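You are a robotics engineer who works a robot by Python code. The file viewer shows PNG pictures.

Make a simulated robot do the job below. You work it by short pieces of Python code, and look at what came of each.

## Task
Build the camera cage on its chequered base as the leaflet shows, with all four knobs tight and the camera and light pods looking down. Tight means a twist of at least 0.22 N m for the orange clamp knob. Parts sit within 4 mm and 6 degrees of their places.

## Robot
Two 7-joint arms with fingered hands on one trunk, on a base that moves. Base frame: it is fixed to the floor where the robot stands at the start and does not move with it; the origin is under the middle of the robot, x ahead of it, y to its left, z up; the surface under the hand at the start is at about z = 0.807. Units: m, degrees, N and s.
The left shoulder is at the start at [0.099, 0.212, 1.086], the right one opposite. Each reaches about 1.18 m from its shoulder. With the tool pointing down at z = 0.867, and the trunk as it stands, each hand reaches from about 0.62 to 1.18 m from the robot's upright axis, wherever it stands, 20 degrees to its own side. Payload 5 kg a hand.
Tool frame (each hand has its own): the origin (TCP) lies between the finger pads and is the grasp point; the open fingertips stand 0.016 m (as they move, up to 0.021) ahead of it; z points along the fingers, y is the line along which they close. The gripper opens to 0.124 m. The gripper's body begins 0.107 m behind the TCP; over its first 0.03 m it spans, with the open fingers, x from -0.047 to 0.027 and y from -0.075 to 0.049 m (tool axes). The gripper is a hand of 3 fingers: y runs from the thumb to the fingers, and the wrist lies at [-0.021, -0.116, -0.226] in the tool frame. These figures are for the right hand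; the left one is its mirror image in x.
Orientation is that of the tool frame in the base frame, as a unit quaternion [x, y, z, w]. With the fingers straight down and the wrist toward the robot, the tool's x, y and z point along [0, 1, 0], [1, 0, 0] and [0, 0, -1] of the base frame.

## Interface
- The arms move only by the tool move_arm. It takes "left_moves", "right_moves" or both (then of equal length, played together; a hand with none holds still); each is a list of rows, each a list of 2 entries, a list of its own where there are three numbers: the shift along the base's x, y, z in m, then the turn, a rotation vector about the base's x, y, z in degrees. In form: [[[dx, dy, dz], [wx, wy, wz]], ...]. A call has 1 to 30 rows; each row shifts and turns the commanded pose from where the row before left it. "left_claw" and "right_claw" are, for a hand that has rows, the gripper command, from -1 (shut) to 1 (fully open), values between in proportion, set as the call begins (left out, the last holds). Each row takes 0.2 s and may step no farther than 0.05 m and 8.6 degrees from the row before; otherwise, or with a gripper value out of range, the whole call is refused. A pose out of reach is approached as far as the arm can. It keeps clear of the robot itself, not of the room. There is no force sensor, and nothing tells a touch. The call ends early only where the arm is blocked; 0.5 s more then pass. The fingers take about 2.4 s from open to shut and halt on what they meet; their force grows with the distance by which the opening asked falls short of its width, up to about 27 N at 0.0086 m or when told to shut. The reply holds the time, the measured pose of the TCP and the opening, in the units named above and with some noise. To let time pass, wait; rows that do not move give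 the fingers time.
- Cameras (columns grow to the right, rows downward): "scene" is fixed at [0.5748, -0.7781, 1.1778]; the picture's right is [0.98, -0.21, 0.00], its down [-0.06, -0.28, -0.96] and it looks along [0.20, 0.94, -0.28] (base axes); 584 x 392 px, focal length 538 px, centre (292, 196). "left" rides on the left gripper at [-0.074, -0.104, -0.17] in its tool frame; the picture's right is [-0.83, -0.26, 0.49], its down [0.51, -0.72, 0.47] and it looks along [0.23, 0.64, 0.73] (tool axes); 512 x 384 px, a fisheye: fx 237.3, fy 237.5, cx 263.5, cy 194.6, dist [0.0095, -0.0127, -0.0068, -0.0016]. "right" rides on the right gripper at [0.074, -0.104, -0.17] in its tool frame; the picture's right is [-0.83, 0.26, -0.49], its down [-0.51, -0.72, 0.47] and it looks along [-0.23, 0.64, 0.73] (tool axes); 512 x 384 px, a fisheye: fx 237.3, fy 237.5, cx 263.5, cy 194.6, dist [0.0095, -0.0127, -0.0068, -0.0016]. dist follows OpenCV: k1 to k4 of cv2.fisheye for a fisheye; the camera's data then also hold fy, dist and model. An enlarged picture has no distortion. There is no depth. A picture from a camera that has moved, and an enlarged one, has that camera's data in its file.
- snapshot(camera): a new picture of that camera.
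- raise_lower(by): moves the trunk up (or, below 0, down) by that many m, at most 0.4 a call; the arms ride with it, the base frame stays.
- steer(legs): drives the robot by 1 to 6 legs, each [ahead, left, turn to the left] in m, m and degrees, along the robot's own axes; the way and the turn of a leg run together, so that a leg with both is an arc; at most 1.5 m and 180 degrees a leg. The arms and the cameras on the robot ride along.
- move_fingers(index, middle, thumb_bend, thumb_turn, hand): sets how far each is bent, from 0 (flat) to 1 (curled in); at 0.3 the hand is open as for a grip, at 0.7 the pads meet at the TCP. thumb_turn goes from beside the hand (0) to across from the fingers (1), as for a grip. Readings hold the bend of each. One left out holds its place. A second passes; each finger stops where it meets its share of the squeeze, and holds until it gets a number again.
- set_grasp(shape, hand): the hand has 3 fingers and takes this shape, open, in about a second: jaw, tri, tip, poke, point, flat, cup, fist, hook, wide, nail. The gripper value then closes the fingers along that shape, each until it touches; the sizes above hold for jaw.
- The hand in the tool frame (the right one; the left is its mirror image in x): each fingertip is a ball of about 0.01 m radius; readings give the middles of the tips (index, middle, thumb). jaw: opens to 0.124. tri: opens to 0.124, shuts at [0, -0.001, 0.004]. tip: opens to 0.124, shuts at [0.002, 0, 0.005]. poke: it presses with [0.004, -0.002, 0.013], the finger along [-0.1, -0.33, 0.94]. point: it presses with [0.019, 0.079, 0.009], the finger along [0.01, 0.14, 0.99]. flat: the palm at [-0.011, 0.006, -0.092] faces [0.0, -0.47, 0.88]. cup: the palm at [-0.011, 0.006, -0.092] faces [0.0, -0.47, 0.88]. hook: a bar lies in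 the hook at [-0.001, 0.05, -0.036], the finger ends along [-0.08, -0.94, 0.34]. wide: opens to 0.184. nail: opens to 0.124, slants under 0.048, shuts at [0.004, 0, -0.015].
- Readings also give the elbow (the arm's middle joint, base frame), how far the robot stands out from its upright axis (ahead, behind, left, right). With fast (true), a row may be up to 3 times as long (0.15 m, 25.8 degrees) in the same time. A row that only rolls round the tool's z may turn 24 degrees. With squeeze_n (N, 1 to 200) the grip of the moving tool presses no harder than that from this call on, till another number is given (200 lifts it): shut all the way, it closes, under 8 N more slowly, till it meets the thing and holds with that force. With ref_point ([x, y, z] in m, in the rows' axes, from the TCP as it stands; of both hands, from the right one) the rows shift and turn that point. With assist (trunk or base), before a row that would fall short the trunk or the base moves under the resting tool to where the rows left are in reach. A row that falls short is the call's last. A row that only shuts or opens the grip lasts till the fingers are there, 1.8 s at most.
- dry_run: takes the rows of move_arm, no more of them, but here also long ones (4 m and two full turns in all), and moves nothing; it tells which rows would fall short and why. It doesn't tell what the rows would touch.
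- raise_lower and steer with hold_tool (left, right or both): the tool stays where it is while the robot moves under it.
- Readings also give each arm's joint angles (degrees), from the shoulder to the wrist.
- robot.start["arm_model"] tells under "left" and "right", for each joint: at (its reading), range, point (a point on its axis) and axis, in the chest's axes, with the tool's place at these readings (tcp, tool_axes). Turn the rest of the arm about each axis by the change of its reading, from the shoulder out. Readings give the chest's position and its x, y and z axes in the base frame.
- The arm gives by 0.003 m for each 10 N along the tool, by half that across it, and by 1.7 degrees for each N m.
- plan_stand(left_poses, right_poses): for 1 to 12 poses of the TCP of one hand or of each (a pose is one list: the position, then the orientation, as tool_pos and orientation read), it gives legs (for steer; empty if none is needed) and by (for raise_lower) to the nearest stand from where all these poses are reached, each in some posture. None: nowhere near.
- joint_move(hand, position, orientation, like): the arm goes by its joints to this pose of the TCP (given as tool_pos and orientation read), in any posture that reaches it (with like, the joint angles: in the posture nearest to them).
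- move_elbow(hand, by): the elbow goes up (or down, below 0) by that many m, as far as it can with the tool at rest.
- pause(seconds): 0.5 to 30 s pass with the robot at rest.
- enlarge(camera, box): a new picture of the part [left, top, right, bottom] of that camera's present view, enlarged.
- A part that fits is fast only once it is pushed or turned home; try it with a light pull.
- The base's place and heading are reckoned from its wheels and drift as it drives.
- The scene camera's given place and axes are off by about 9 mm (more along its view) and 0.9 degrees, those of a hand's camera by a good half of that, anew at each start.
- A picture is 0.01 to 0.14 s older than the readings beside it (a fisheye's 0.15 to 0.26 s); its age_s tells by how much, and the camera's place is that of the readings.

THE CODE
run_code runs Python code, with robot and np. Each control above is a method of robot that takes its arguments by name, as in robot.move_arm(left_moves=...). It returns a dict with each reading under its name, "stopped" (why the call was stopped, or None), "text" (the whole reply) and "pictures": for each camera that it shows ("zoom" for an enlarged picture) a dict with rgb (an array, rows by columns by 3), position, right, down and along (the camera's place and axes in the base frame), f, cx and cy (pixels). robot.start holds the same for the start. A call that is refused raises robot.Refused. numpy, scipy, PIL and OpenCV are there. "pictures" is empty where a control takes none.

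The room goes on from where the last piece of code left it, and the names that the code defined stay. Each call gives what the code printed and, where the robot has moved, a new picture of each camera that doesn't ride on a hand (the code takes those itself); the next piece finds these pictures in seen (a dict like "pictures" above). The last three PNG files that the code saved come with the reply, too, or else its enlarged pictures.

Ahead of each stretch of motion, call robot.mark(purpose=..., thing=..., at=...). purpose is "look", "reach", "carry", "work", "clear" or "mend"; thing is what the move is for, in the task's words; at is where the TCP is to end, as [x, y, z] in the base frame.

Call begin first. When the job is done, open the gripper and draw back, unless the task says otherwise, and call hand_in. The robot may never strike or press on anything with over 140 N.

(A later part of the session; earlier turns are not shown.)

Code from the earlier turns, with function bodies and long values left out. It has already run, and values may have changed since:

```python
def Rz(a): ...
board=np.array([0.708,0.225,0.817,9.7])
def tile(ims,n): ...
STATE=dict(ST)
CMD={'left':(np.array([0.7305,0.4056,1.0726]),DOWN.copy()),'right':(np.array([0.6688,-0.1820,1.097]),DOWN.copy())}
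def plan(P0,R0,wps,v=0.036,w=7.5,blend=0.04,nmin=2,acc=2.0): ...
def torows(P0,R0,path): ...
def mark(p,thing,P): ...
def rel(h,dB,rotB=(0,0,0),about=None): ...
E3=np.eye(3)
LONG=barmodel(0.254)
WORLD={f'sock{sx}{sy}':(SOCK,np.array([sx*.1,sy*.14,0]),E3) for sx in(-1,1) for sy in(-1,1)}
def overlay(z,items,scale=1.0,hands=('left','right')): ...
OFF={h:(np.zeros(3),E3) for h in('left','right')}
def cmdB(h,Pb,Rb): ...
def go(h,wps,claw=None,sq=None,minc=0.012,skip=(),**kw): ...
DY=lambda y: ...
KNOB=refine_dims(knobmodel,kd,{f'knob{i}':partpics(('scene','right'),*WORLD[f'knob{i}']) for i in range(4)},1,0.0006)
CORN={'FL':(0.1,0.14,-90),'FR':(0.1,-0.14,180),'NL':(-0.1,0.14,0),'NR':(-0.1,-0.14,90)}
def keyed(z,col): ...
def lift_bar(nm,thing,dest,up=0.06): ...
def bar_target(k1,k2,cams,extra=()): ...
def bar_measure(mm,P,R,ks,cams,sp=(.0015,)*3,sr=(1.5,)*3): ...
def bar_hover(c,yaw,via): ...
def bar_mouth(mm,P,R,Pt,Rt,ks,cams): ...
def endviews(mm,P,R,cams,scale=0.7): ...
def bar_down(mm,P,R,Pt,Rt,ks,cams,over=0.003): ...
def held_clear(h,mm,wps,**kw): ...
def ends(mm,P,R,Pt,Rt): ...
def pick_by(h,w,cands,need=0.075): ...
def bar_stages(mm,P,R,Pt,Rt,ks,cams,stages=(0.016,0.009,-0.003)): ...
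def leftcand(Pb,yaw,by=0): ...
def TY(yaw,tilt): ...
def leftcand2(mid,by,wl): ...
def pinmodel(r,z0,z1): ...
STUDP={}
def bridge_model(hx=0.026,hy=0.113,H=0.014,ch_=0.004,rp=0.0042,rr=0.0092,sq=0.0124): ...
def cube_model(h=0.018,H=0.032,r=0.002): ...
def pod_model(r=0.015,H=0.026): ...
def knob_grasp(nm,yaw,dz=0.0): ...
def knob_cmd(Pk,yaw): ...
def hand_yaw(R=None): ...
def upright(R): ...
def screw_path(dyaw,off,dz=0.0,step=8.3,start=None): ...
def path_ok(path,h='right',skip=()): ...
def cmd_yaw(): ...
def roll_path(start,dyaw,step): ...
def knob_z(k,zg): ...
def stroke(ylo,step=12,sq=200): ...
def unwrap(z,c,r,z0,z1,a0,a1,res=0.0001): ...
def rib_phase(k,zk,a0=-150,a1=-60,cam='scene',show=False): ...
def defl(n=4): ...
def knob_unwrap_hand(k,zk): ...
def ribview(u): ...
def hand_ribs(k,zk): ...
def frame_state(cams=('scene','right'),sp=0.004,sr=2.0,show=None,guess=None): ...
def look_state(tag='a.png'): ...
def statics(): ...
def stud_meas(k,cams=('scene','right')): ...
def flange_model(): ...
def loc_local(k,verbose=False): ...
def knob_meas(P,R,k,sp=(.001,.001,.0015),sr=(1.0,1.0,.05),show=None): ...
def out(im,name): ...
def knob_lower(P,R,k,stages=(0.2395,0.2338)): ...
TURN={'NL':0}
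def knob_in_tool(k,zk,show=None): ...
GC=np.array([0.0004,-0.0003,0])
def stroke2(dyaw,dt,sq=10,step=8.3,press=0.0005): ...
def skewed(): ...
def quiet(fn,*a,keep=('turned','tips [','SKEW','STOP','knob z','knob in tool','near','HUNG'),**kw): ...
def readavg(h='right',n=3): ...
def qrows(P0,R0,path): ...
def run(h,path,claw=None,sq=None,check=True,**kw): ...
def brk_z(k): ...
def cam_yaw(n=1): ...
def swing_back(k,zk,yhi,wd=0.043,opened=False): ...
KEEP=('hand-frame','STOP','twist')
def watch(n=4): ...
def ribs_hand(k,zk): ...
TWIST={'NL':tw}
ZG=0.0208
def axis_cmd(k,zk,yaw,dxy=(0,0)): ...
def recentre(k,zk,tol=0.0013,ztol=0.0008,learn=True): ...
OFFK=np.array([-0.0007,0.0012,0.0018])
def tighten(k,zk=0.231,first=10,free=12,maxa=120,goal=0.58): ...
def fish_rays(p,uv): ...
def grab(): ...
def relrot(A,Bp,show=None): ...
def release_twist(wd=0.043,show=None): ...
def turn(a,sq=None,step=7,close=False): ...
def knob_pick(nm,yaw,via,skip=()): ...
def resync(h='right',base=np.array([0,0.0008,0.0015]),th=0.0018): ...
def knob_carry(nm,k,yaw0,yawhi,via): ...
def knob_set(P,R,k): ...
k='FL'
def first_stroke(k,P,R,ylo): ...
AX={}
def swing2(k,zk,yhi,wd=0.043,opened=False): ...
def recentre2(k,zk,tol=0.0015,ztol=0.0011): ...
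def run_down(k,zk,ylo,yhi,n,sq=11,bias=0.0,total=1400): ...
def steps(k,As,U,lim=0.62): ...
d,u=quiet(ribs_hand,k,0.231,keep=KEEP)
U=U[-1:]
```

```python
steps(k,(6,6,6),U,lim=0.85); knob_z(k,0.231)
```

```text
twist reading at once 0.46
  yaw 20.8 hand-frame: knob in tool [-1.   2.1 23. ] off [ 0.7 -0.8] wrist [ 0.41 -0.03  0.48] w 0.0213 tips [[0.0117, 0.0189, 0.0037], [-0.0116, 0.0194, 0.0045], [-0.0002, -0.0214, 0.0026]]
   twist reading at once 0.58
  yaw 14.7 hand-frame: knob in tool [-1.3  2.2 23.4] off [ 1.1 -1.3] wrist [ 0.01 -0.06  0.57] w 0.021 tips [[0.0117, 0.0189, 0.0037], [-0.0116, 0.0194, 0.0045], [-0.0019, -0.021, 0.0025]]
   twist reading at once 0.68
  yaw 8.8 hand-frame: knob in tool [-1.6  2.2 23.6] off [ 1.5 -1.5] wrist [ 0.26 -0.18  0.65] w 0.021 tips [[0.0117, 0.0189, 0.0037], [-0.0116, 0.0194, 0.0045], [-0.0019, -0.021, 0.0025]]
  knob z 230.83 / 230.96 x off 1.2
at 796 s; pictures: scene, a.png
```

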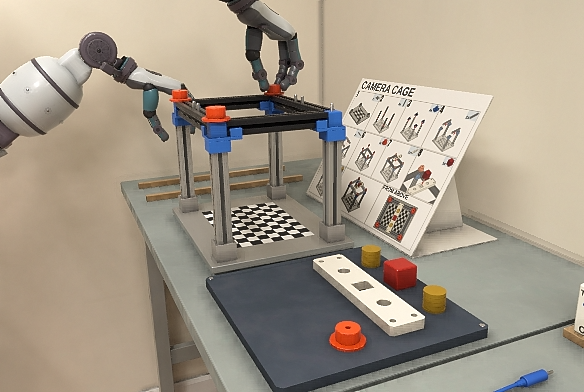

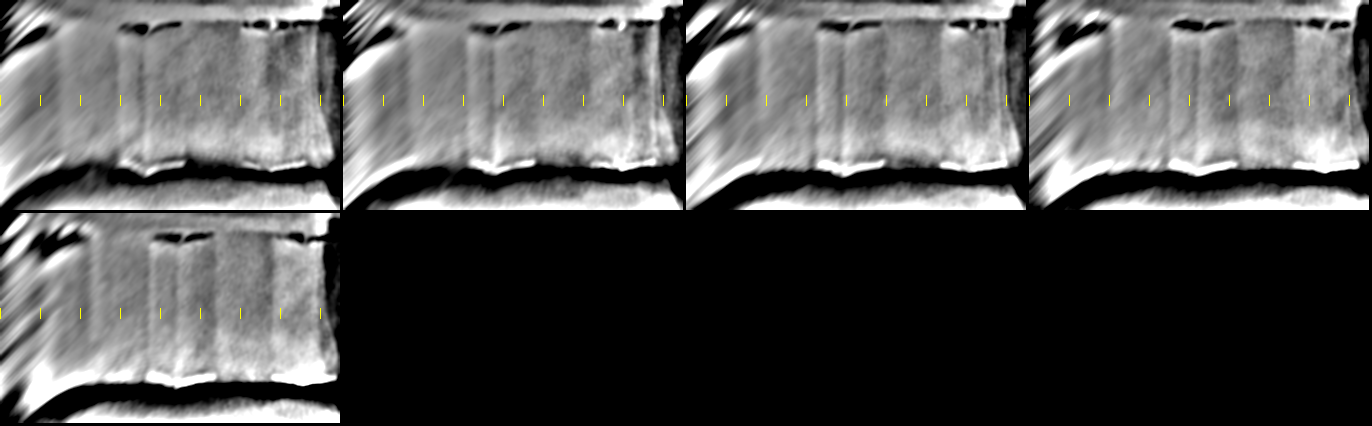

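```python
turn(5,step=3); d,u=quiet(ribs_hand,k,0.231,keep=KEEP); U.append(u)
tw=release_twist(0.043); d,u=quiet(ribs_hand,k,0.231,keep=KEEP); U.append(u); out(tile(U[-3:],3),'a.png'); knob_z(k,0.231)
```

```text
twist reading at once 0.84
  yaw 3.9 hand-frame: knob in tool [-1.5  2.1 23.2] off [ 1.5 -1.5] wrist [0.09 0.02 0.85] w 0.0209 tips [[0.0118, 0.0185, 0.0039], [-0.0123, 0.02, 0.0038], [-0.0019, -0.021, 0.0025]]
  picture: hand moved [ 0.03 -0.22  0.22] mm turned [-0.01 -0.01 -0.62] sd yaw 0.009 n 125 inl 0.61
  loaded [0.09 0.02 0.85] free [ 0.12 -0.04  0.15] twist by reading 0.42 Nm by picture 0.36 Nm
  yaw 3.2 hand-frame: knob in tool [-0.8  0.3 23.3] off [ 0.5 -1. ] wrist [ 0.12 -0.04  0.15] w 0.0436 tips [[0.0126, 0.0314, 0.0043], [-0.012, 0.0319, 0.0049], [0.0, -0.0319, 0.0027]]
  knob z 230.66 / 230.81 x off 0.1
at 800 s; pictures: scene, a.png
```

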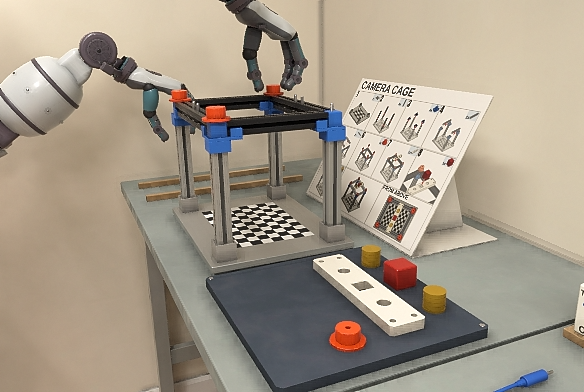

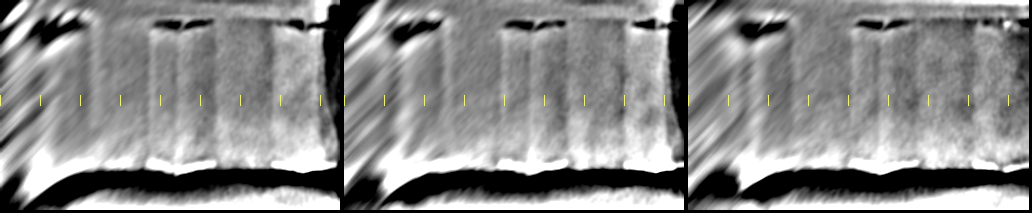

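```python
WORLD['knobFL']=(KNOB,np.r_[STUDP['FL'][:2],0.231],E3); TWIST['FL']=tw
def approach_knob(k,yaw,fromk):
    resync(); OFFK[:]=OFF['right'][0]@Rz(board[3]); g=axis_cmd(k,0.231,yaw)
    mark('mend','orange knob',g[0])
    go('right',[rel('right',[0,0,0.038]),(g[0]+[0,0,0.038],g[1]),(g[0]+[0,0,0.022],g[1])],skip=('knob'+k,'knob'+fromk),blend=0.015)
    WORLD.pop('knob'+k); d,dt=knob_in_tool(k,0.231)
    e=d[:2]-(DY(cmd_yaw())@GC)[:2]
    run('right',plan(*CMD['right'],[rel('right',np.r_[e*0.85,-0.006]),rel('right',np.r_[e*0.85,ZG-dt[2]])],v=0.012))
    AX[k]=CMD['right'][0]-[0,0,0.231]; return recentre2(k,0.231,0.0016,0.0012)
k='NL'; approach_knob(k,47.5,'FL')
run('right',[CMD['right']],claw=-1,sq=25,check=False)
d,u=quiet(ribs_hand,k,0.231,keep=KEEP); U=[u]
steps(k,(10,5,4),U,lim=0.85)
```

```text
sim 9 rows q [111   4 -91  97  67 -60  42] err 0.0000 margin 12 elbow [-0.25 -0.39  0.5 ] [('brkFL', (0.088, 'hand')), ('brkNL', (0.093, 'hand')), ('barF', (0.102, 'hand'))]
right t 802.2 tcpB [-97.5 141.  272.3] read-cmd [1.2 1.3 0.8] [ 0.19 -0.15 -0.03] w 0.0436 elbowB [-0.25 -0.4   0.5 ] q [111   4 -90  97  66 -61  42]
  off stud [-0.  -0.2] scene-only x -1.0 z 231.0 231.0 tilt [0.2 0.1] tips [[0.0126, 0.0314, 0.0043], [-0.012, 0.0319, 0.0049], [0.0, -0.0319, 0.0027]]
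  knob in tool [-0.6  0.  43.3] board [  0.6  -0.  -43.3]
right t 803.8 tcpB [-98.4 141.  250.7] read-cmd [-0.5  1.3  1.7] [ 0.08 -0.1  -0.03] w 0.0436 elbowB [-0.25 -0.4   0.48] q [109   4 -91  97  65 -60  42]
right no board: readings used
  off stud [-0.3 -0.1] scene-only x -0.9 z 230.8 230.9 tilt [ 0.  -0.1] tips [[0.0126, 0.0314, 0.0043], [-0.012, 0.0319, 0.0049], [0.0, -0.0319, 0.0027]]
  knob in tool [ 0.5 -0.6 20.4] board [ -0.7   0.  -20.4]
  yaw 47.3 hand-frame: knob in tool [ 0.1 -1.4 21. ] off [ 0.3 -0.2] wrist [ 0.2  -0.17  0.02] w 0.0232 tips [[0.0122, 0.0183, 0.0039], [-0.0119, 0.0157, 0.0044], [0.0009, -0.0251, 0.0025]]
   twist reading at once 0.27
  yaw 37.7 hand-frame: knob in tool [-0.5 -1.  20.2] off [ 0.2 -0.4] wrist [0.19 0.01 0.34] w 0.018 tips [[0.0122, 0.0161, 0.0046], [-0.012, 0.0156, 0.0053], [-0.0024, -0.024, 0.0031]]
   twist reading at once 0.57
  yaw 33.1 hand-frame: knob in tool [-0.8 -1.  19.9] off [ 0.1 -0.5] wrist [ 0.33 -0.11  0.64] w 0.0182 tips [[0.0123, 0.0158, 0.0045], [-0.012, 0.0156, 0.0053], [-0.0032, -0.023, 0.0033]]
skew
at 809 s; pictures: scene, a.png
```

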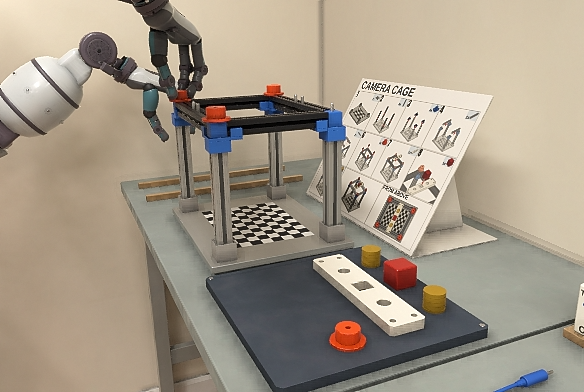

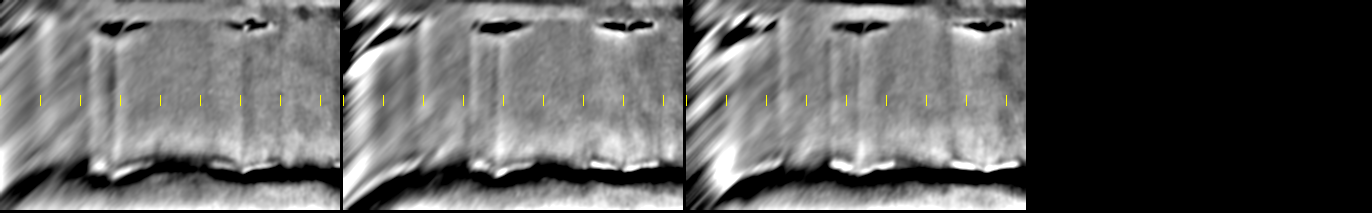

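```python
for i in range(3):
    turn(3,step=3); d,u=quiet(ribs_hand,k,0.231,keep=KEEP); U.append(u); yw=cam_yaw()[0][0][2]
    if abs(d[0])>0.0025 or yw>0.95 or yw<0.35 or STATE['right_grip_width']<0.016: break
out(tile(U[-8:],4),'a.png')
```

```text
twist reading at once 0.58
  yaw 30.1 hand-frame: knob in tool [-0.6 -0.9 20.1] off [ 0.2 -0.6] wrist [-0.12  0.01  0.62] w 0.0182 tips [[0.0124, 0.0161, 0.0036], [-0.012, 0.0156, 0.0053], [-0.0008, -0.0245, 0.0027]]
   twist reading at once 0.74
  yaw 27.2 hand-frame: knob in tool [-0.5 -0.8 20.3] off [ 0.2 -0.7] wrist [-0.02 -0.25  0.75] w 0.0176 tips [[0.0123, 0.0157, 0.0048], [-0.012, 0.0156, 0.0053], [0.0005, -0.0239, 0.0033]]
   twist reading at once 0.72
  yaw 24.3 hand-frame: knob in tool [-0.3 -0.4 20.7] off [ 0.3 -0.9] wrist [ 0.15 -0.31  0.65] w 0.0182 tips [[0.0123, 0.0157, 0.0048], [-0.0135, 0.0159, 0.004], [0.0016, -0.0229, 0.0034]]
at 813 s; pictures: scene, a.png
```

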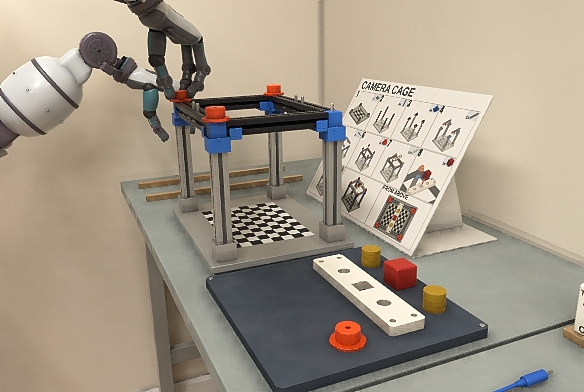

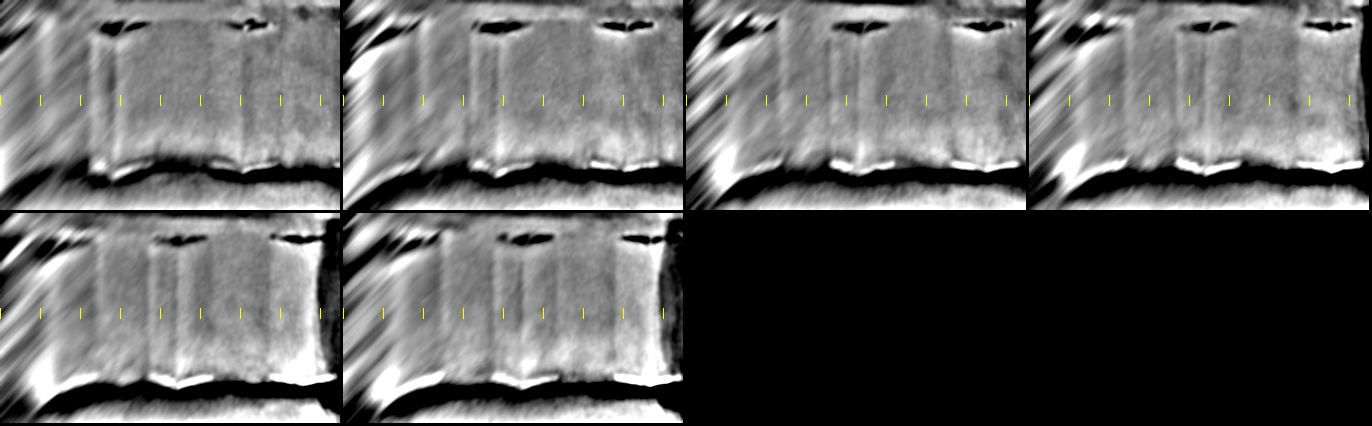

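```python
tw=release_twist(0.043); knob_z(k,0.231); TWIST['NL']=tw; WORLD['knobNL']=(KNOB,np.r_[STUDP['NL'][:2],0.231],E3); print(TWIST)
assert min(tw)>0.27
resync(); mark('clear','orange knob',rel('right',[0,0,0.04])[0])
KC=np.array([0.0004,-0.0003,0.0215])
P,pics=knob_pick('knob3',20,[rel('right',[0,0,0.045]),cmdB('right',np.array([-0.045,-0.33,0.295]),DY(20))],skip=('knobNL',))
out(tile([overlay(z,[(KNOB,P,E3)],1.0) for z in pics],2),'b.png')
```

```text
picture: hand moved [-0.39 -1.02  0.05] mm turned [ 0.07 -0.05 -0.55] sd yaw 0.008 n 211 inl 0.58
  loaded [ 0.15 -0.31  0.65] free [-0.03 -0.24  0.12] twist by reading 0.31 Nm by picture 0.32 Nm
  knob z 230.74 / 230.99 x off -1.1
{'NL': (np.float64(0.3137014190827559), np.float64(0.32283788172476646)), 'NR': (np.float64(0.37661617783853485), np.float64(0.3051414597199652)), 'FL': (np.float64(0.41508983328168797), np.float64(0.3631796191109408))}
 sim 24 rows q [ 93  54 -94  98  62 -40  25] err 0.0000 margin 24 elbow [-0.5  -0.73  0.4 ] [('brkNL', (0.085, 'hand')), ('barL', (0.098, 'hand')), ('barN', (0.1, 'hand'))]
right t 820.8 tcpB [ -30.5 -449.3   49. ] read-cmd [1.1 0.3 1.3] [ 0.26 -0.35  0.29] w 0.0432 elbowB [-0.49 -0.73  0.41] q [ 95  54 -95  98  63 -39  25]
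fit knob3 P [ -32.9 -448.7   -0.7] dP [ 0.1  0.1 -0.1] dR [ 0. -0.  0.] sd [0.08 0.08 0.1 ] [0.05 0.05 0.05] n [126, 92] inl 0.93 score 0.403
  rot err [ 0. -0.  0.]
 to go [ -1.4  -0.6 -28.8]
 sim 4 rows q [ 92  54 -96  96  61 -37  26] err 0.0000 margin 46 elbow [-0.49 -0.72  0.39] [('bridge', (0.077, 'hand')), ('tray', (0.086, 'hand')), ('table', (0.096, 'hand'))]
right t 822.3 tcpB [ -32.2 -450.3   19.1] read-cmd [ 0.7 -0.1  0.2] [ 0.25 -0.19  0.29] w 0.0432 elbowB [-0.49 -0.73  0.39] q [ 92  54 -95  96  61 -37  26]
right t 823.9 tcpB [ -32.3 -450.5   19. ] read-cmd [ 0.6 -0.3  0.1] [ 0.25 -0.19  0.29] w 0.0201 elbowB [-0.49 -0.73  0.39] q [ 92  54 -95  96  60 -37  26]
[[0.0132, 0.0169, 0.0043], [-0.0119, 0.0182, 0.0047], [-0.0015, -0.0239, 0.0024]]
right no board: readings used
fit knob3 P [ -34.  -450.    -0.3] dP [-1.1 -1.3  0.5] dR [-0.06 -0.07 -0.  ] sd [0.19 0.15 0.14] [0.48 0.57 0.05] n [64, 55] inl 0.93 score 0.346
  rot err [-0.06 -0.07 -0.  ]
in hand [-0.0005 -0.0007  0.0202]
at 824 s; pictures: scene, b.png
```

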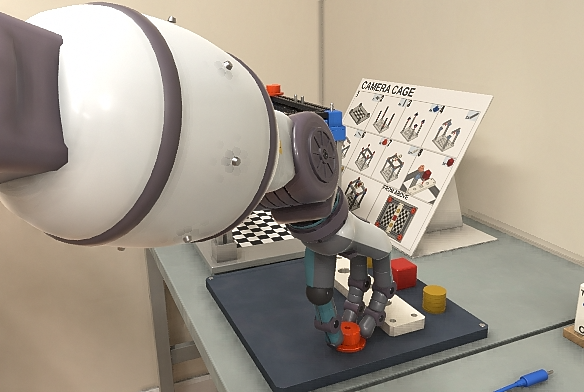

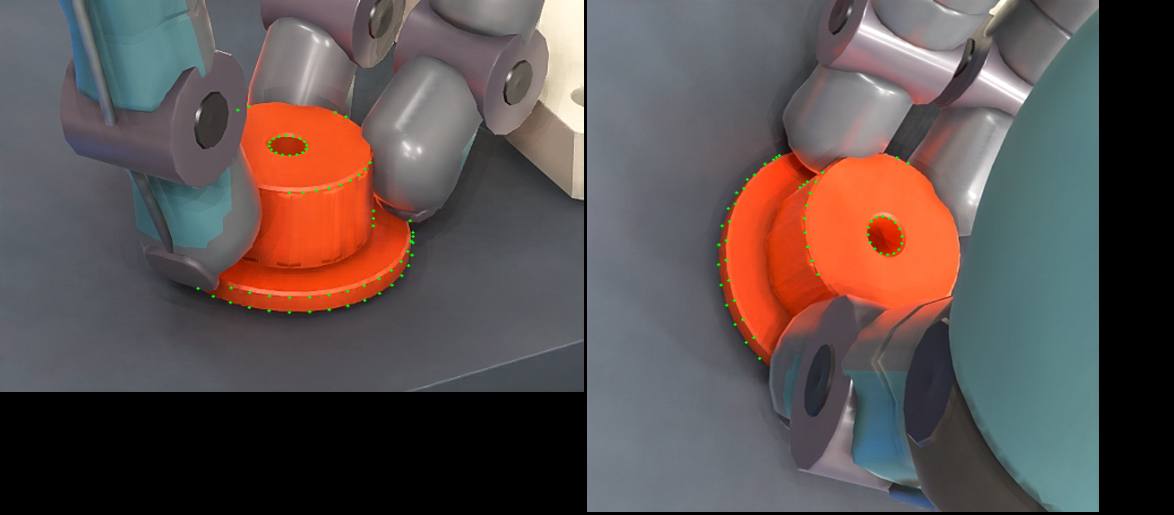

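```python
k='FR'; STUDP['FR'][:2]=[0.0995,-0.140]
for yaw in (-80,-70,-60,120,130,140):
    tgt=axis_cmd('FR',0.235,yaw); mid=axis_cmd('FR',0.235,40)
    print(yaw,robot.dry_run(right_moves=torows(*CMD['right'],[(CMD['right'][0]+[0,0,0.27],CMD['right'][1]),mid,tgt]))['text'].split('\n')[0][:130])
P,R=knob_carry('knob3','FR',20,115,[([0.01,-0.36,0.2],55),([0.07,-0.22,0.28],95)])
```

```text
-80 every row is in reach
-70 every row is in reach
-60 every row is in reach
120 every row is in reach
130 every row is in reach
140 right hand would fall short: row 3 (row 3: the arm is stretched; short by 0.002 m and 7.0 degrees; the last pose is in reach with 
 held clear (np.float64(0.032), 'bridge', array([-0.03, -0.45,  0.03]))
 sim 17 rows q [108   3 -83  38 120 -93 -89] err 0.0000 margin 22 elbow [-0.25 -0.39  0.48] [('bridge', (0.09, 'hand')), ('brkFR', (0.091, 'hand')), ('tray', (0.1, 'hand'))]
right t 828.4 tcpB [  97.9 -140.5  270.6] read-cmd [-1.4  0.   1. ] [-0.04  0.07 -0.15] w 0.0197 elbowB [-0.25 -0.38  0.48] q [108   3 -81  37 118 -93 -88]
right true tcpB [  99.1 -138.   270.4] true-cmd [-0.2  2.5  0.7] [ 0.01 -0.02 -0.02]
fit studFR P [  99.8 -140.2  228.8] dP [ 0.3 -0.2 -0. ] dR [0. 0. 0.] sd [0.37 0.69 0.16] [0.05 0.05 0.05] n [36] inl 0.53 score 0.335
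  off stud [0.3 2.2] scene-only x 0.6 z 250.4 250.5 tilt [ 0.  -1.8] tips [[0.0133, 0.0158, 0.0048], [-0.013, 0.0163, 0.0044], [0.0003, -0.0229, 0.0036]]
at 829 s; pictures: scene, a.png
```

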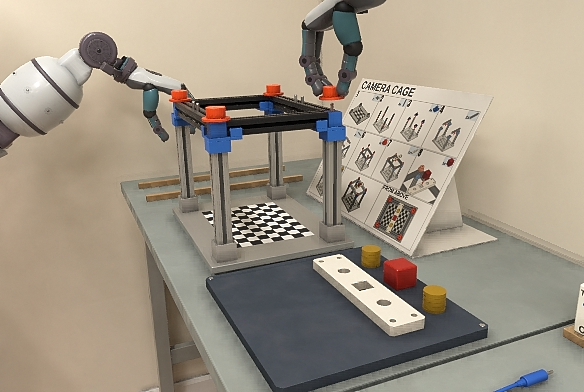

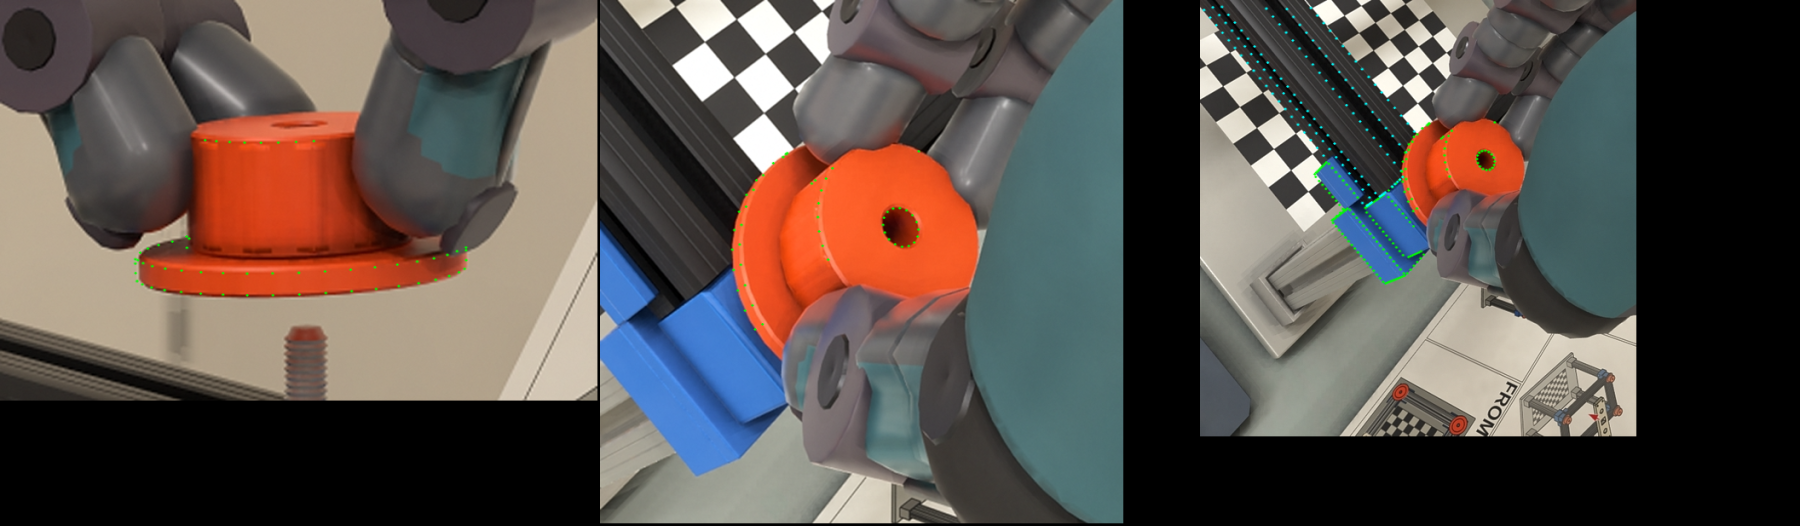

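```python
P,R,ok=knob_set(P,R,'FR'); print(ok); TURN[k]=0
if ok:
    first_stroke(k,P,R,-70)
    zk,st=quiet(run_down,k,0.2345,-70,120,1); print(st)
```

```text
right t 830.0 tcpB [ 100.1 -142.1  264.9] read-cmd [0.4 0.  0.4] [ 0.18  0.22 -0.15] w 0.0197 elbowB [-0.25 -0.37  0.47] q [107   1 -81  33 118 -96 -90]
  off stud [ 0.1 -1.7] scene-only x 0.2 z 245.1 245.2 tilt [0.3 0. ] tips [[0.0133, 0.0158, 0.0048], [-0.013, 0.0163, 0.0044], [0.0003, -0.0229, 0.0036]]
right t 830.9 tcpB [ 100.8 -140.7  266.5] read-cmd [1.2 0.2 2.5] [ 0.18  0.22 -0.15] w 0.0197 elbowB [-0.25 -0.37  0.47] q [107   1 -81  33 118 -96 -90]
  off stud [ 0.7 -0.9] scene-only x 0.6 z 245.0 245.2 tilt [ 0.1 -0.1] tips [[0.0133, 0.0158, 0.0048], [-0.013, 0.0163, 0.0044], [0.0003, -0.0229, 0.0036]]
right t 832.6 tcpB [ 100.3 -141.3  260. ] read-cmd [ 0.9 -0.8  1.5] [ 0.18  0.22 -0.15] w 0.0197 elbowB [-0.25 -0.37  0.47] q [107   1 -80  33 118 -95 -90]
  off stud [0.2 0.2] scene-only x 0.3 z 239.0 239.1 tilt [-0.   0.2] tips [[0.0133, 0.0158, 0.0048], [-0.013, 0.0163, 0.0044], [0.0003, -0.0229, 0.0036]]
right t 834.2 tcpB [  98.4 -140.4  254.6] read-cmd [-0.9  0.1  1.3] [ 0.18  0.22 -0.15] w 0.0188 elbowB [-0.25 -0.37  0.47] q [106   1 -80  34 118 -95 -90]
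  off stud [0.  0.3] scene-only x -0.4 z 234.6 234.7 tilt [0.3 0.1] tips [[0.0133, 0.0158, 0.0048], [-0.0132, 0.0179, 0.0052], [-0.0012, -0.0221, 0.0031]]
True
off [-0.0015 -0.0003  0.0207]
 path 24 rows err 0.0000 margin 15 (np.float64(0.075), 'brkFR', 'hand') every row is in reach
right t 840.0 tcpB [ 101.1 -140.6  255.2] read-cmd [ 0.3 -0.6  2.7] [0.11 0.04 0.12] w 0.0192 elbowB [-0.25 -0.37  0.55] q [ 118    1 -105   68   71 -100  125]
  knob z 234.25 / 234.33 x off -0.2
FR turned 185 expected 234.49
  knob in tool [ 0.6  1.4 21.5] board [ -1.2   1.  -21.5]
   tips [[0.0128, 0.0163, 0.0044], [-0.0128, 0.0173, 0.0041], [0.0005, -0.023, 0.0043]]
more
at 850 s; pictures: scene, a.png
```

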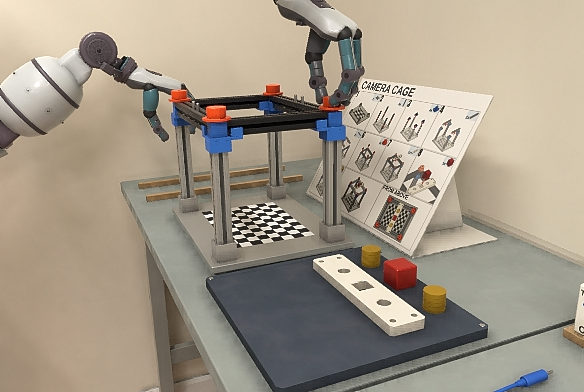

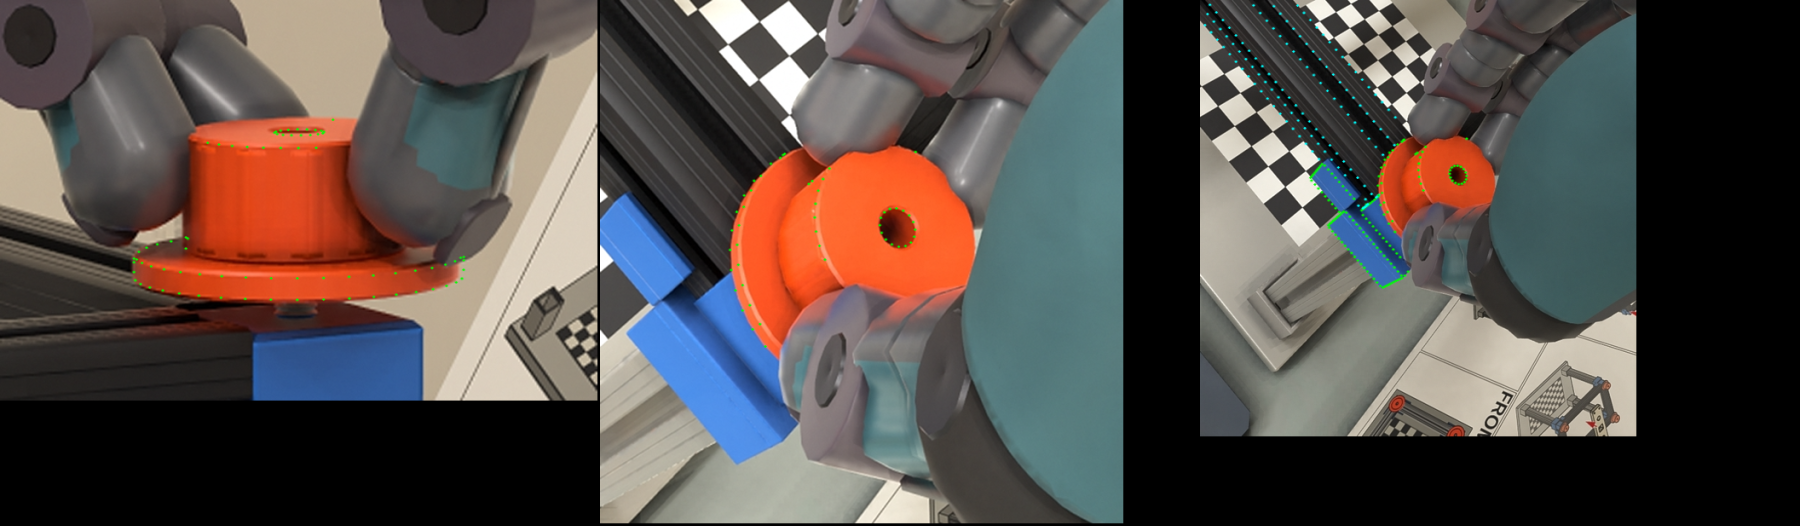

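```python
zk,st=quiet(run_down,k,zk,-70,120,7,bias=0.00012); print(st,TURN)
```

```text
knob z 233.80 / 233.87 x off 0.1
FR turned 375 expected 233.96
  knob in tool [ 0.4 -0.7 20.2] board [  0.   -0.7 -20.2]
   tips [[0.0126, 0.0174, 0.0049], [-0.0121, 0.0168, 0.0051], [0.0019, -0.0243, 0.0045]]
  knob z 233.33 / 233.41 x off -0.0
FR turned 565 expected 233.43
  knob in tool [ 0.7 -0.5 21.3] board [ -0.3  -0.8 -21.3]
   tips [[0.013, 0.0182, 0.0052], [-0.0131, 0.0171, 0.0042], [0.0007, -0.0232, 0.0042]]
  knob z 232.85 / 232.94 x off -0.3
FR turned 755 expected 232.90
  knob in tool [ 1.2 -0.5 20.5] board [ -0.8  -0.9 -20.5]
   tips [[0.0123, 0.0172, 0.0047], [-0.0131, 0.0163, 0.0054], [0.0004, -0.0239, 0.0032]]
  knob z 232.37 / 232.45 x off 0.0
FR turned 945 expected 232.38
  knob in tool [-0.  -0.5 21.2] board [  0.3  -0.4 -21.2]
   tips [[0.0112, 0.0174, 0.0052], [-0.0118, 0.0175, 0.0057], [0.0015, -0.0241, 0.0045]]
  knob z 231.85 / 231.93 x off -0.0
FR turned 1135 expected 231.85
  knob in tool [ 0.4 -0.1 21.4] board [ -0.3  -0.3 -21.4]
   tips [[0.0112, 0.0187, 0.0053], [-0.013, 0.0168, 0.0046], [0.0009, -0.0233, 0.0039]]
  knob z 231.36 / 231.44 x off 0.2
FR turned 1325 expected 231.32
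  knob in tool [ 0.5 -0.4 21.5] board [ -0.2  -0.6 -21.5]
near seat, done about 1281
1281.4015473261506 {'NL': 1325, 'FL': np.float64(1479.9999198653336), 'FR': np.float64(1324.7895769902045)}
at 909 s; pictures: scene, 5156_zoom.png, 5157_zoom.png, 5158_zoom.png
```

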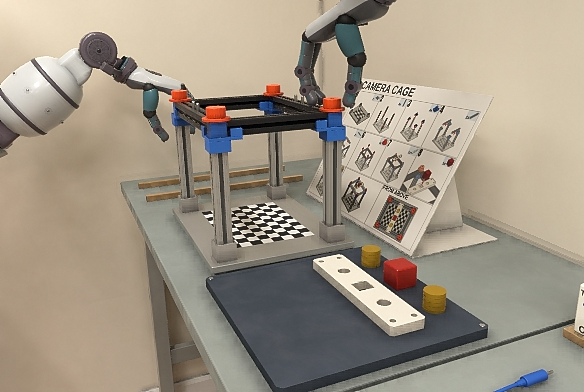

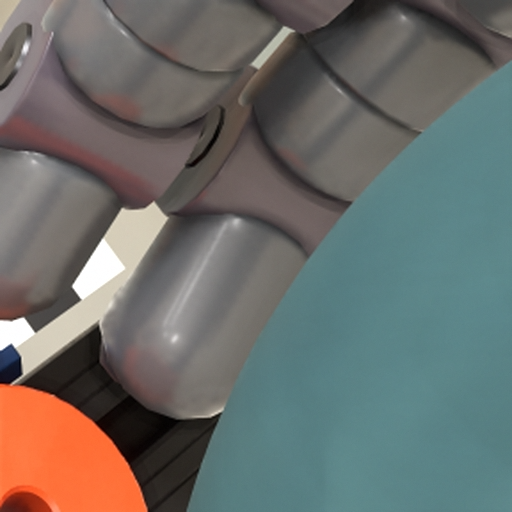

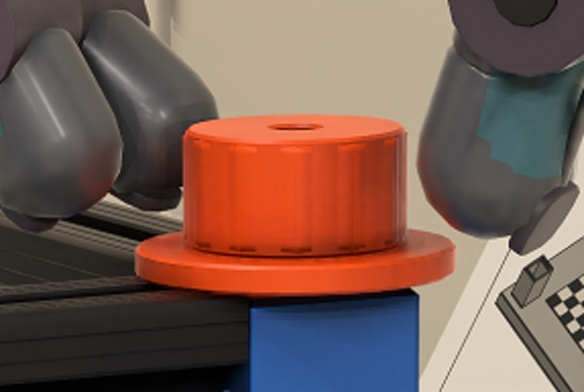

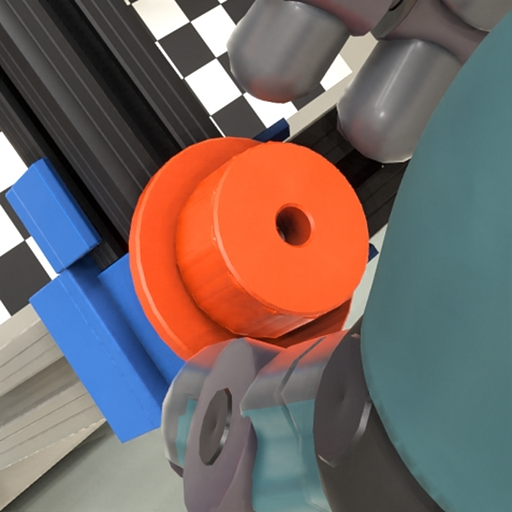

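```python
run('right',[CMD['right']]+roll_path(CMD['right'],-140,11),claw=-1,sq=11); print(STATE['right_fingertips']); TURN[k]+=140
d,u=quiet(ribs_hand,k,0.2312,keep=KEEP); out(u,'a.png'); knob_z(k,0.2312)
```

```text
right t 913.1 tcpB [ 101.2 -138.   252.6] read-cmd [0.9 2.1 2.2] [ 0.35  0.04 -0.13] w 0.0202 elbowB [-0.27 -0.47  0.54] q [ 117   14 -102   84   60  -76   87]
[[0.0126, 0.0159, 0.0047], [-0.0124, 0.017, 0.0049], [-0.0008, -0.0234, 0.0025]]
  yaw -20.1 hand-frame: knob in tool [-0.2 -1.1 21.3] off [-1.2  0.9] wrist [ 0.3  -0.16 -0.04] w 0.0183 tips [[0.0126, 0.0159, 0.0047], [-0.0124, 0.017, 0.0049], [-0.0004, -0.0237, 0.0037]]
  knob z 231.28 / 231.41 x off -1.0
at 914 s; pictures: scene, a.png
```

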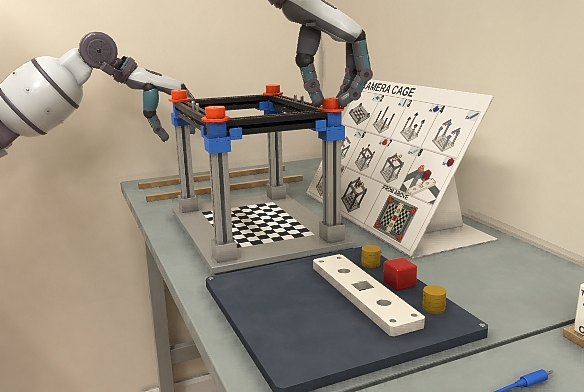

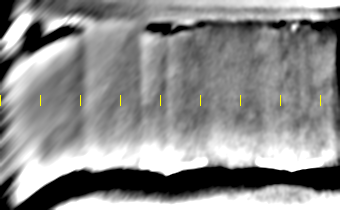

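```python
swing2(k,0.2311,82.5); dt=recentre2(k,0.2311,0.0014,0.0009); knob_z(k,0.2311)
run('right',[CMD['right']],claw=-1,sq=25,check=False)
d,u=quiet(ribs_hand,k,0.231,keep=KEEP); U=[u]
steps(k,(18,14,12),U,lim=0.55)
```

```text
right t 917.7 tcpB [ 101.2 -139.9  249.7] read-cmd [1.  0.1 0.1] [ 0.28  0.08 -0.22] w 0.0432 elbowB [-0.27 -0.48  0.44] q [104  15 -80  60 109 -70 -52]
  off stud [-0.9 -0.1] scene-only x -0.5 z 231.0 231.1 tilt [0.5 0. ] tips [[0.0119, 0.0305, 0.0053], [-0.0114, 0.0322, 0.0051], [-0.0005, -0.0324, 0.0036]]
  knob in tool [ 0.3 -0.6 19.7] board [ -0.4  -0.3 -19.7]
right t 918.8 tcpB [ 101.1 -139.4  251.4] read-cmd [0.8 0.8 0.9] [ 0.28  0.08 -0.22] w 0.0432 elbowB [-0.28 -0.48  0.45] q [104  15 -80  60 109 -70 -52]
  off stud [-0.7 -0.1] scene-only x -0.6 z 231.0 231.1 tilt [ 0.6 -0. ] tips [[0.0119, 0.0305, 0.0053], [-0.0114, 0.0322, 0.0051], [-0.0005, -0.0324, 0.0036]]
  knob in tool [ 0.3 -0.6 20.6] board [ -0.4  -0.4 -20.6]
  knob z 231.02 / 231.03 x off -0.5
  yaw 82.3 hand-frame: knob in tool [ 0.  -0.1 20.3] off [-0.3  0.3] wrist [ 0.22  0.1  -0.16] w 0.0202 tips [[0.0131, 0.0175, 0.0047], [-0.0115, 0.0169, 0.0045], [0.0002, -0.0233, 0.0031]]
   twist reading at once -0.02
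  yaw 64.6 hand-frame: knob in tool [-0.1 -0.5 20. ] off [-0.9 -0.5] wrist [0.45 0.02 0.07] w 0.0196 tips [[0.0125, 0.0168, 0.005], [-0.0115, 0.0169, 0.0045], [-0.0003, -0.0228, 0.0033]]
   twist reading at once -0.08
  yaw 50.4 hand-frame: knob in tool [ 0.2 -0.6 19.6] off [-1.  -0.3] wrist [ 0.22 -0.05 -0.04] w 0.0205 tips [[0.012, 0.0177, 0.005], [-0.0125, 0.0169, 0.0037], [-0.0003, -0.0236, 0.0028]]
   twist reading at once 0.01
  yaw 38.2 hand-frame: knob in tool [-0.3  0.6 20.2] off [-0.6 -0.2] wrist [ 0.24 -0.05  0.04] w 0.0204 tips [[0.0116, 0.0176, 0.0049], [-0.0129, 0.0176, 0.0048], [-0.0004, -0.0222, 0.0031]]
at 926 s; pictures: scene, a.png
```

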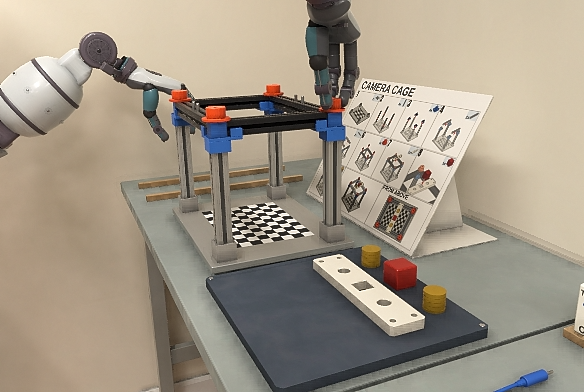

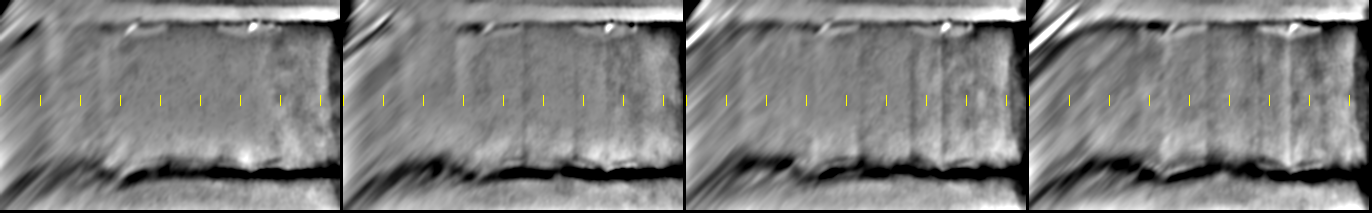

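```python
steps(k,(13,12,11),U,lim=0.4); knob_z(k,0.231)
```

```text
twist reading at once 0.12
  yaw 25.3 hand-frame: knob in tool [ 0.2 -0.6 19.6] off [-1.7 -0.5] wrist [ 0.17 -0.06  0.17] w 0.0194 tips [[0.0116, 0.0176, 0.0049], [-0.0118, 0.0171, 0.0039], [0.0002, -0.0232, 0.0032]]
   twist reading at once 0.23
  yaw 13.6 hand-frame: knob in tool [-0.5 -0.1 20. ] off [-1.1  0.2] wrist [ 0.17 -0.    0.29] w 0.0194 tips [[0.0116, 0.0176, 0.0049], [-0.0118, 0.0171, 0.0039], [-0.0013, -0.0226, 0.0028]]
   twist reading at once 0.28
  yaw 2.7 hand-frame: knob in tool [ 0.2 -0.8 18.7] off [-1.  0.] wrist [ 0.15 -0.25  0.32] w 0.0194 tips [[0.0127, 0.0164, 0.005], [-0.0118, 0.0171, 0.0039], [-0.0001, -0.0222, 0.0025]]
  knob z 230.98 / 230.99 x off -0.4
at 931 s; pictures: scene, a.png
```

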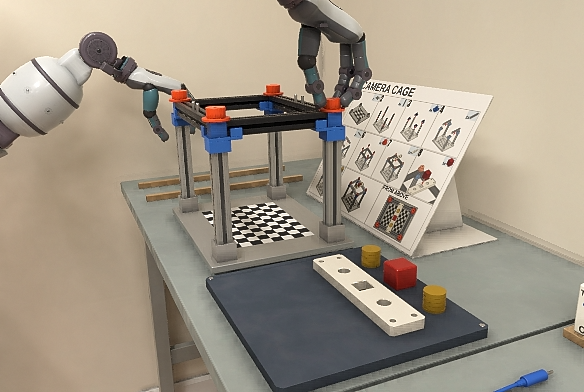

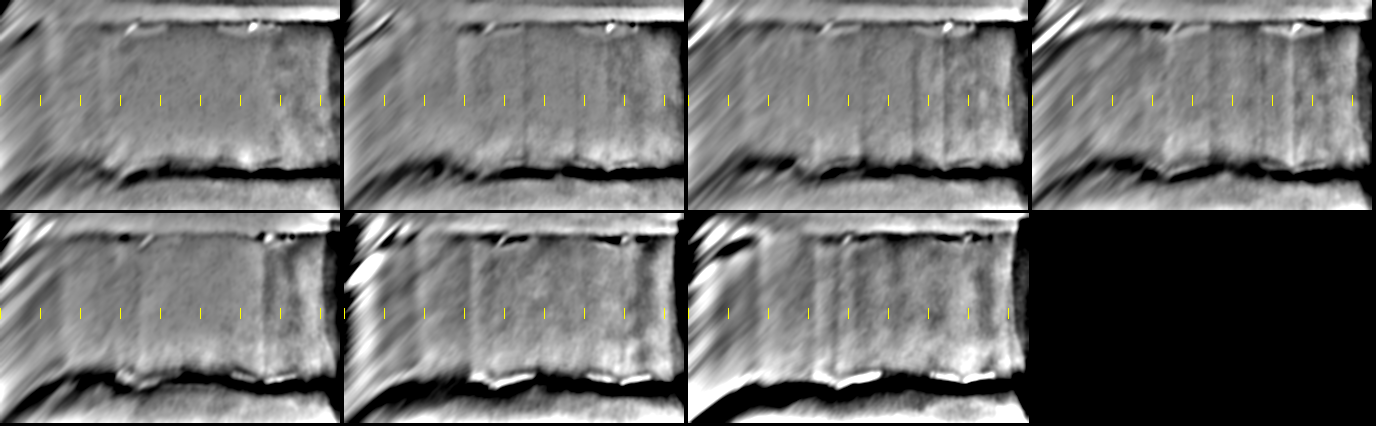

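```python
U=U[-1:]; steps(k,(9,8,6),U,lim=0.68)
```

```text
twist reading at once 0.41
  yaw -6.2 hand-frame: knob in tool [-0.2 -0.5 19.8] off [-1.1  0.4] wrist [-0.02 -0.06  0.27] w 0.0194 tips [[0.0134, 0.0173, 0.0034], [-0.0118, 0.0173, 0.0043], [-0.0001, -0.0222, 0.0025]]
   twist reading at once 0.50
  yaw -13.9 hand-frame: knob in tool [-0.5 -0.6 19.5] off [-1.2  0.3] wrist [ 0.05 -0.09  0.56] w 0.0194 tips [[0.0123, 0.0153, 0.0038], [-0.0124, 0.0188, 0.0039], [0.0003, -0.023, 0.003]]
   twist reading at once 0.46
  yaw -20.1 hand-frame: knob in tool [-0.5 -0.5 19.6] off [-1.8 -0.2] wrist [ 0.08 -0.04  0.47] w 0.0193 tips [[0.0123, 0.0153, 0.0038], [-0.0124, 0.0188, 0.0039], [0.0007, -0.0224, 0.0028]]
at 936 s; pictures: scene, a.png
```

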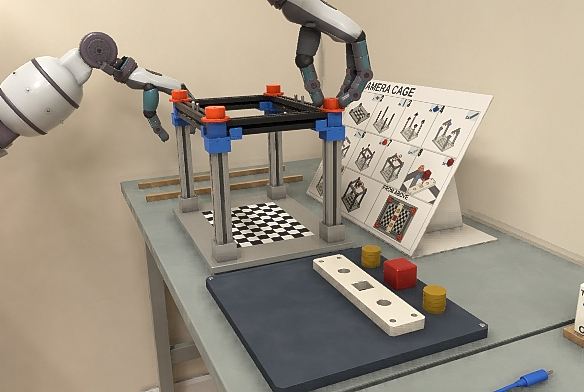

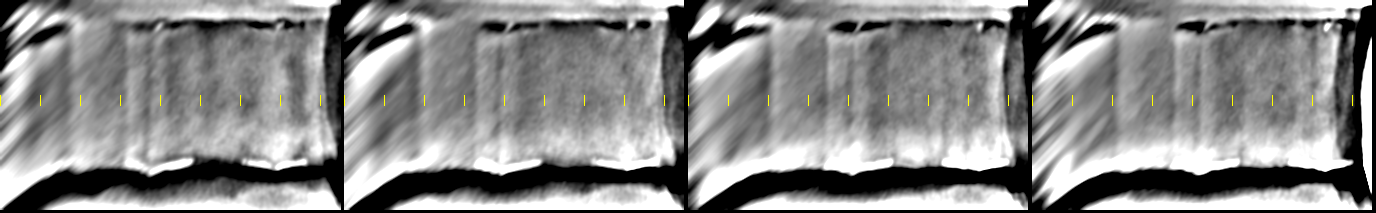

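```python
steps(k,(7,6),U,lim=0.8)
```

```text
twist reading at once 0.46
  yaw -27.1 hand-frame: knob in tool [-0.7  0.4 19.6] off [-0.8 -0.6] wrist [ 0.14 -0.05  0.47] w 0.0188 tips [[0.0123, 0.0153, 0.0038], [-0.0124, 0.0188, 0.0039], [0.0007, -0.0224, 0.0028]]
   twist reading at once 0.90
  yaw -32.7 hand-frame: knob in tool [-1.7  0.5 21.2] off [-1.7 -0.7] wrist [0.09 0.06 0.9 ] w 0.0189 tips [[0.0123, 0.0153, 0.0038], [-0.012, 0.0193, 0.0034], [-0.0014, -0.0217, 0.0024]]
wrist gives
at 939 s; pictures: scene, a.png
```

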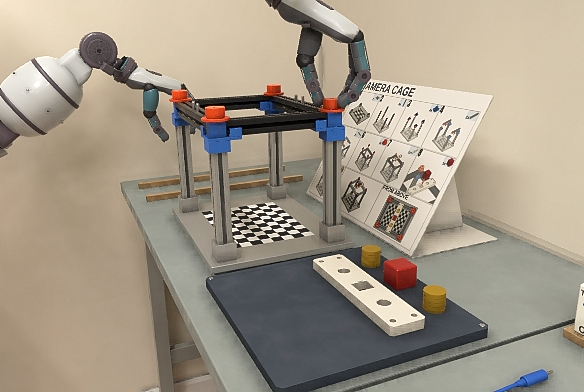

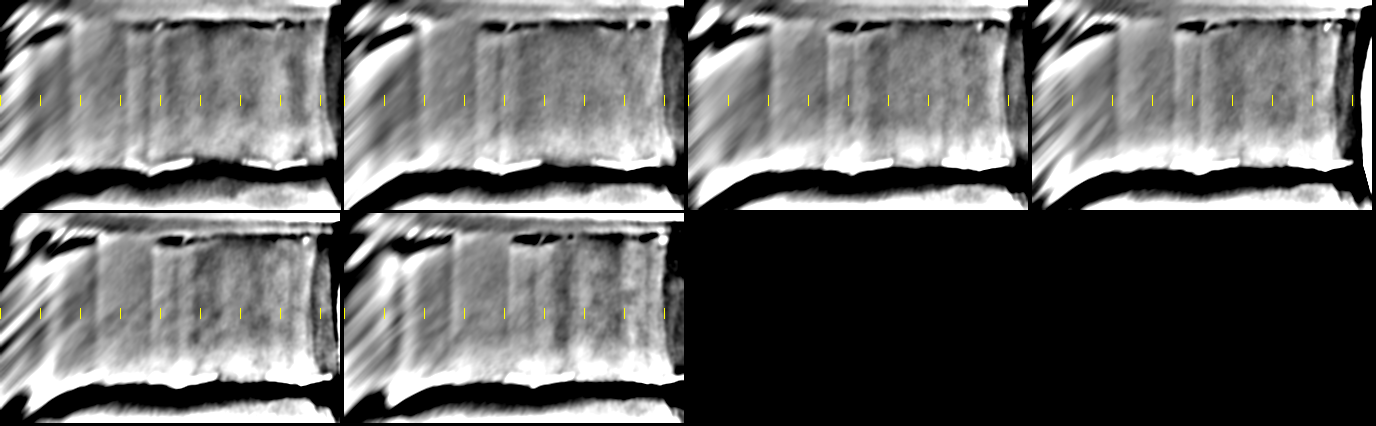

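```python
tw=release_twist(0.043); knob_z(k,0.231); TWIST['FR']=tw; WORLD['knobFR']=(KNOB,np.r_[STUDP['FR'][:2],0.231],E3)
for k_ in CORN: knob_z(k_,0.231)
G=frame_state(cams=('scene',),sp=0.001,sr=0.5)
```

```text
picture: hand moved [-0.77 -0.32  0.46] mm turned [ 0.09 -0.29 -0.77] sd yaw 0.004 n 450 inl 0.88
  loaded [0.09 0.06 0.9 ] free [0.15 0.03 0.09] twist by reading 0.47 Nm by picture 0.45 Nm
  knob z 230.77 / 230.85 x off -0.0
  knob z 230.65 / 230.73 x off 0.2
  knob z 230.77 / 230.85 x off -0.0
  knob z 230.82 / 230.91 x off -1.1
  knob z 230.83 / 230.81 x off -0.1
FL off [-0.4 -0.1  0.4] rot [ 0.3  0.2 -0.3]
FR off [-1.  -0.   0.2] rot [ 0.1  0.3 -0.4]
NL off [ 0.6  0.  -0.1] rot [ 0.1  0.  -0.4]
NR off [0.3 0.3 0.1] rot [ 0.   0.1 -0.2]
at 942 s; pictures: scene, 5524_zoom.png, 5525_zoom.png, 5526_zoom.png
```

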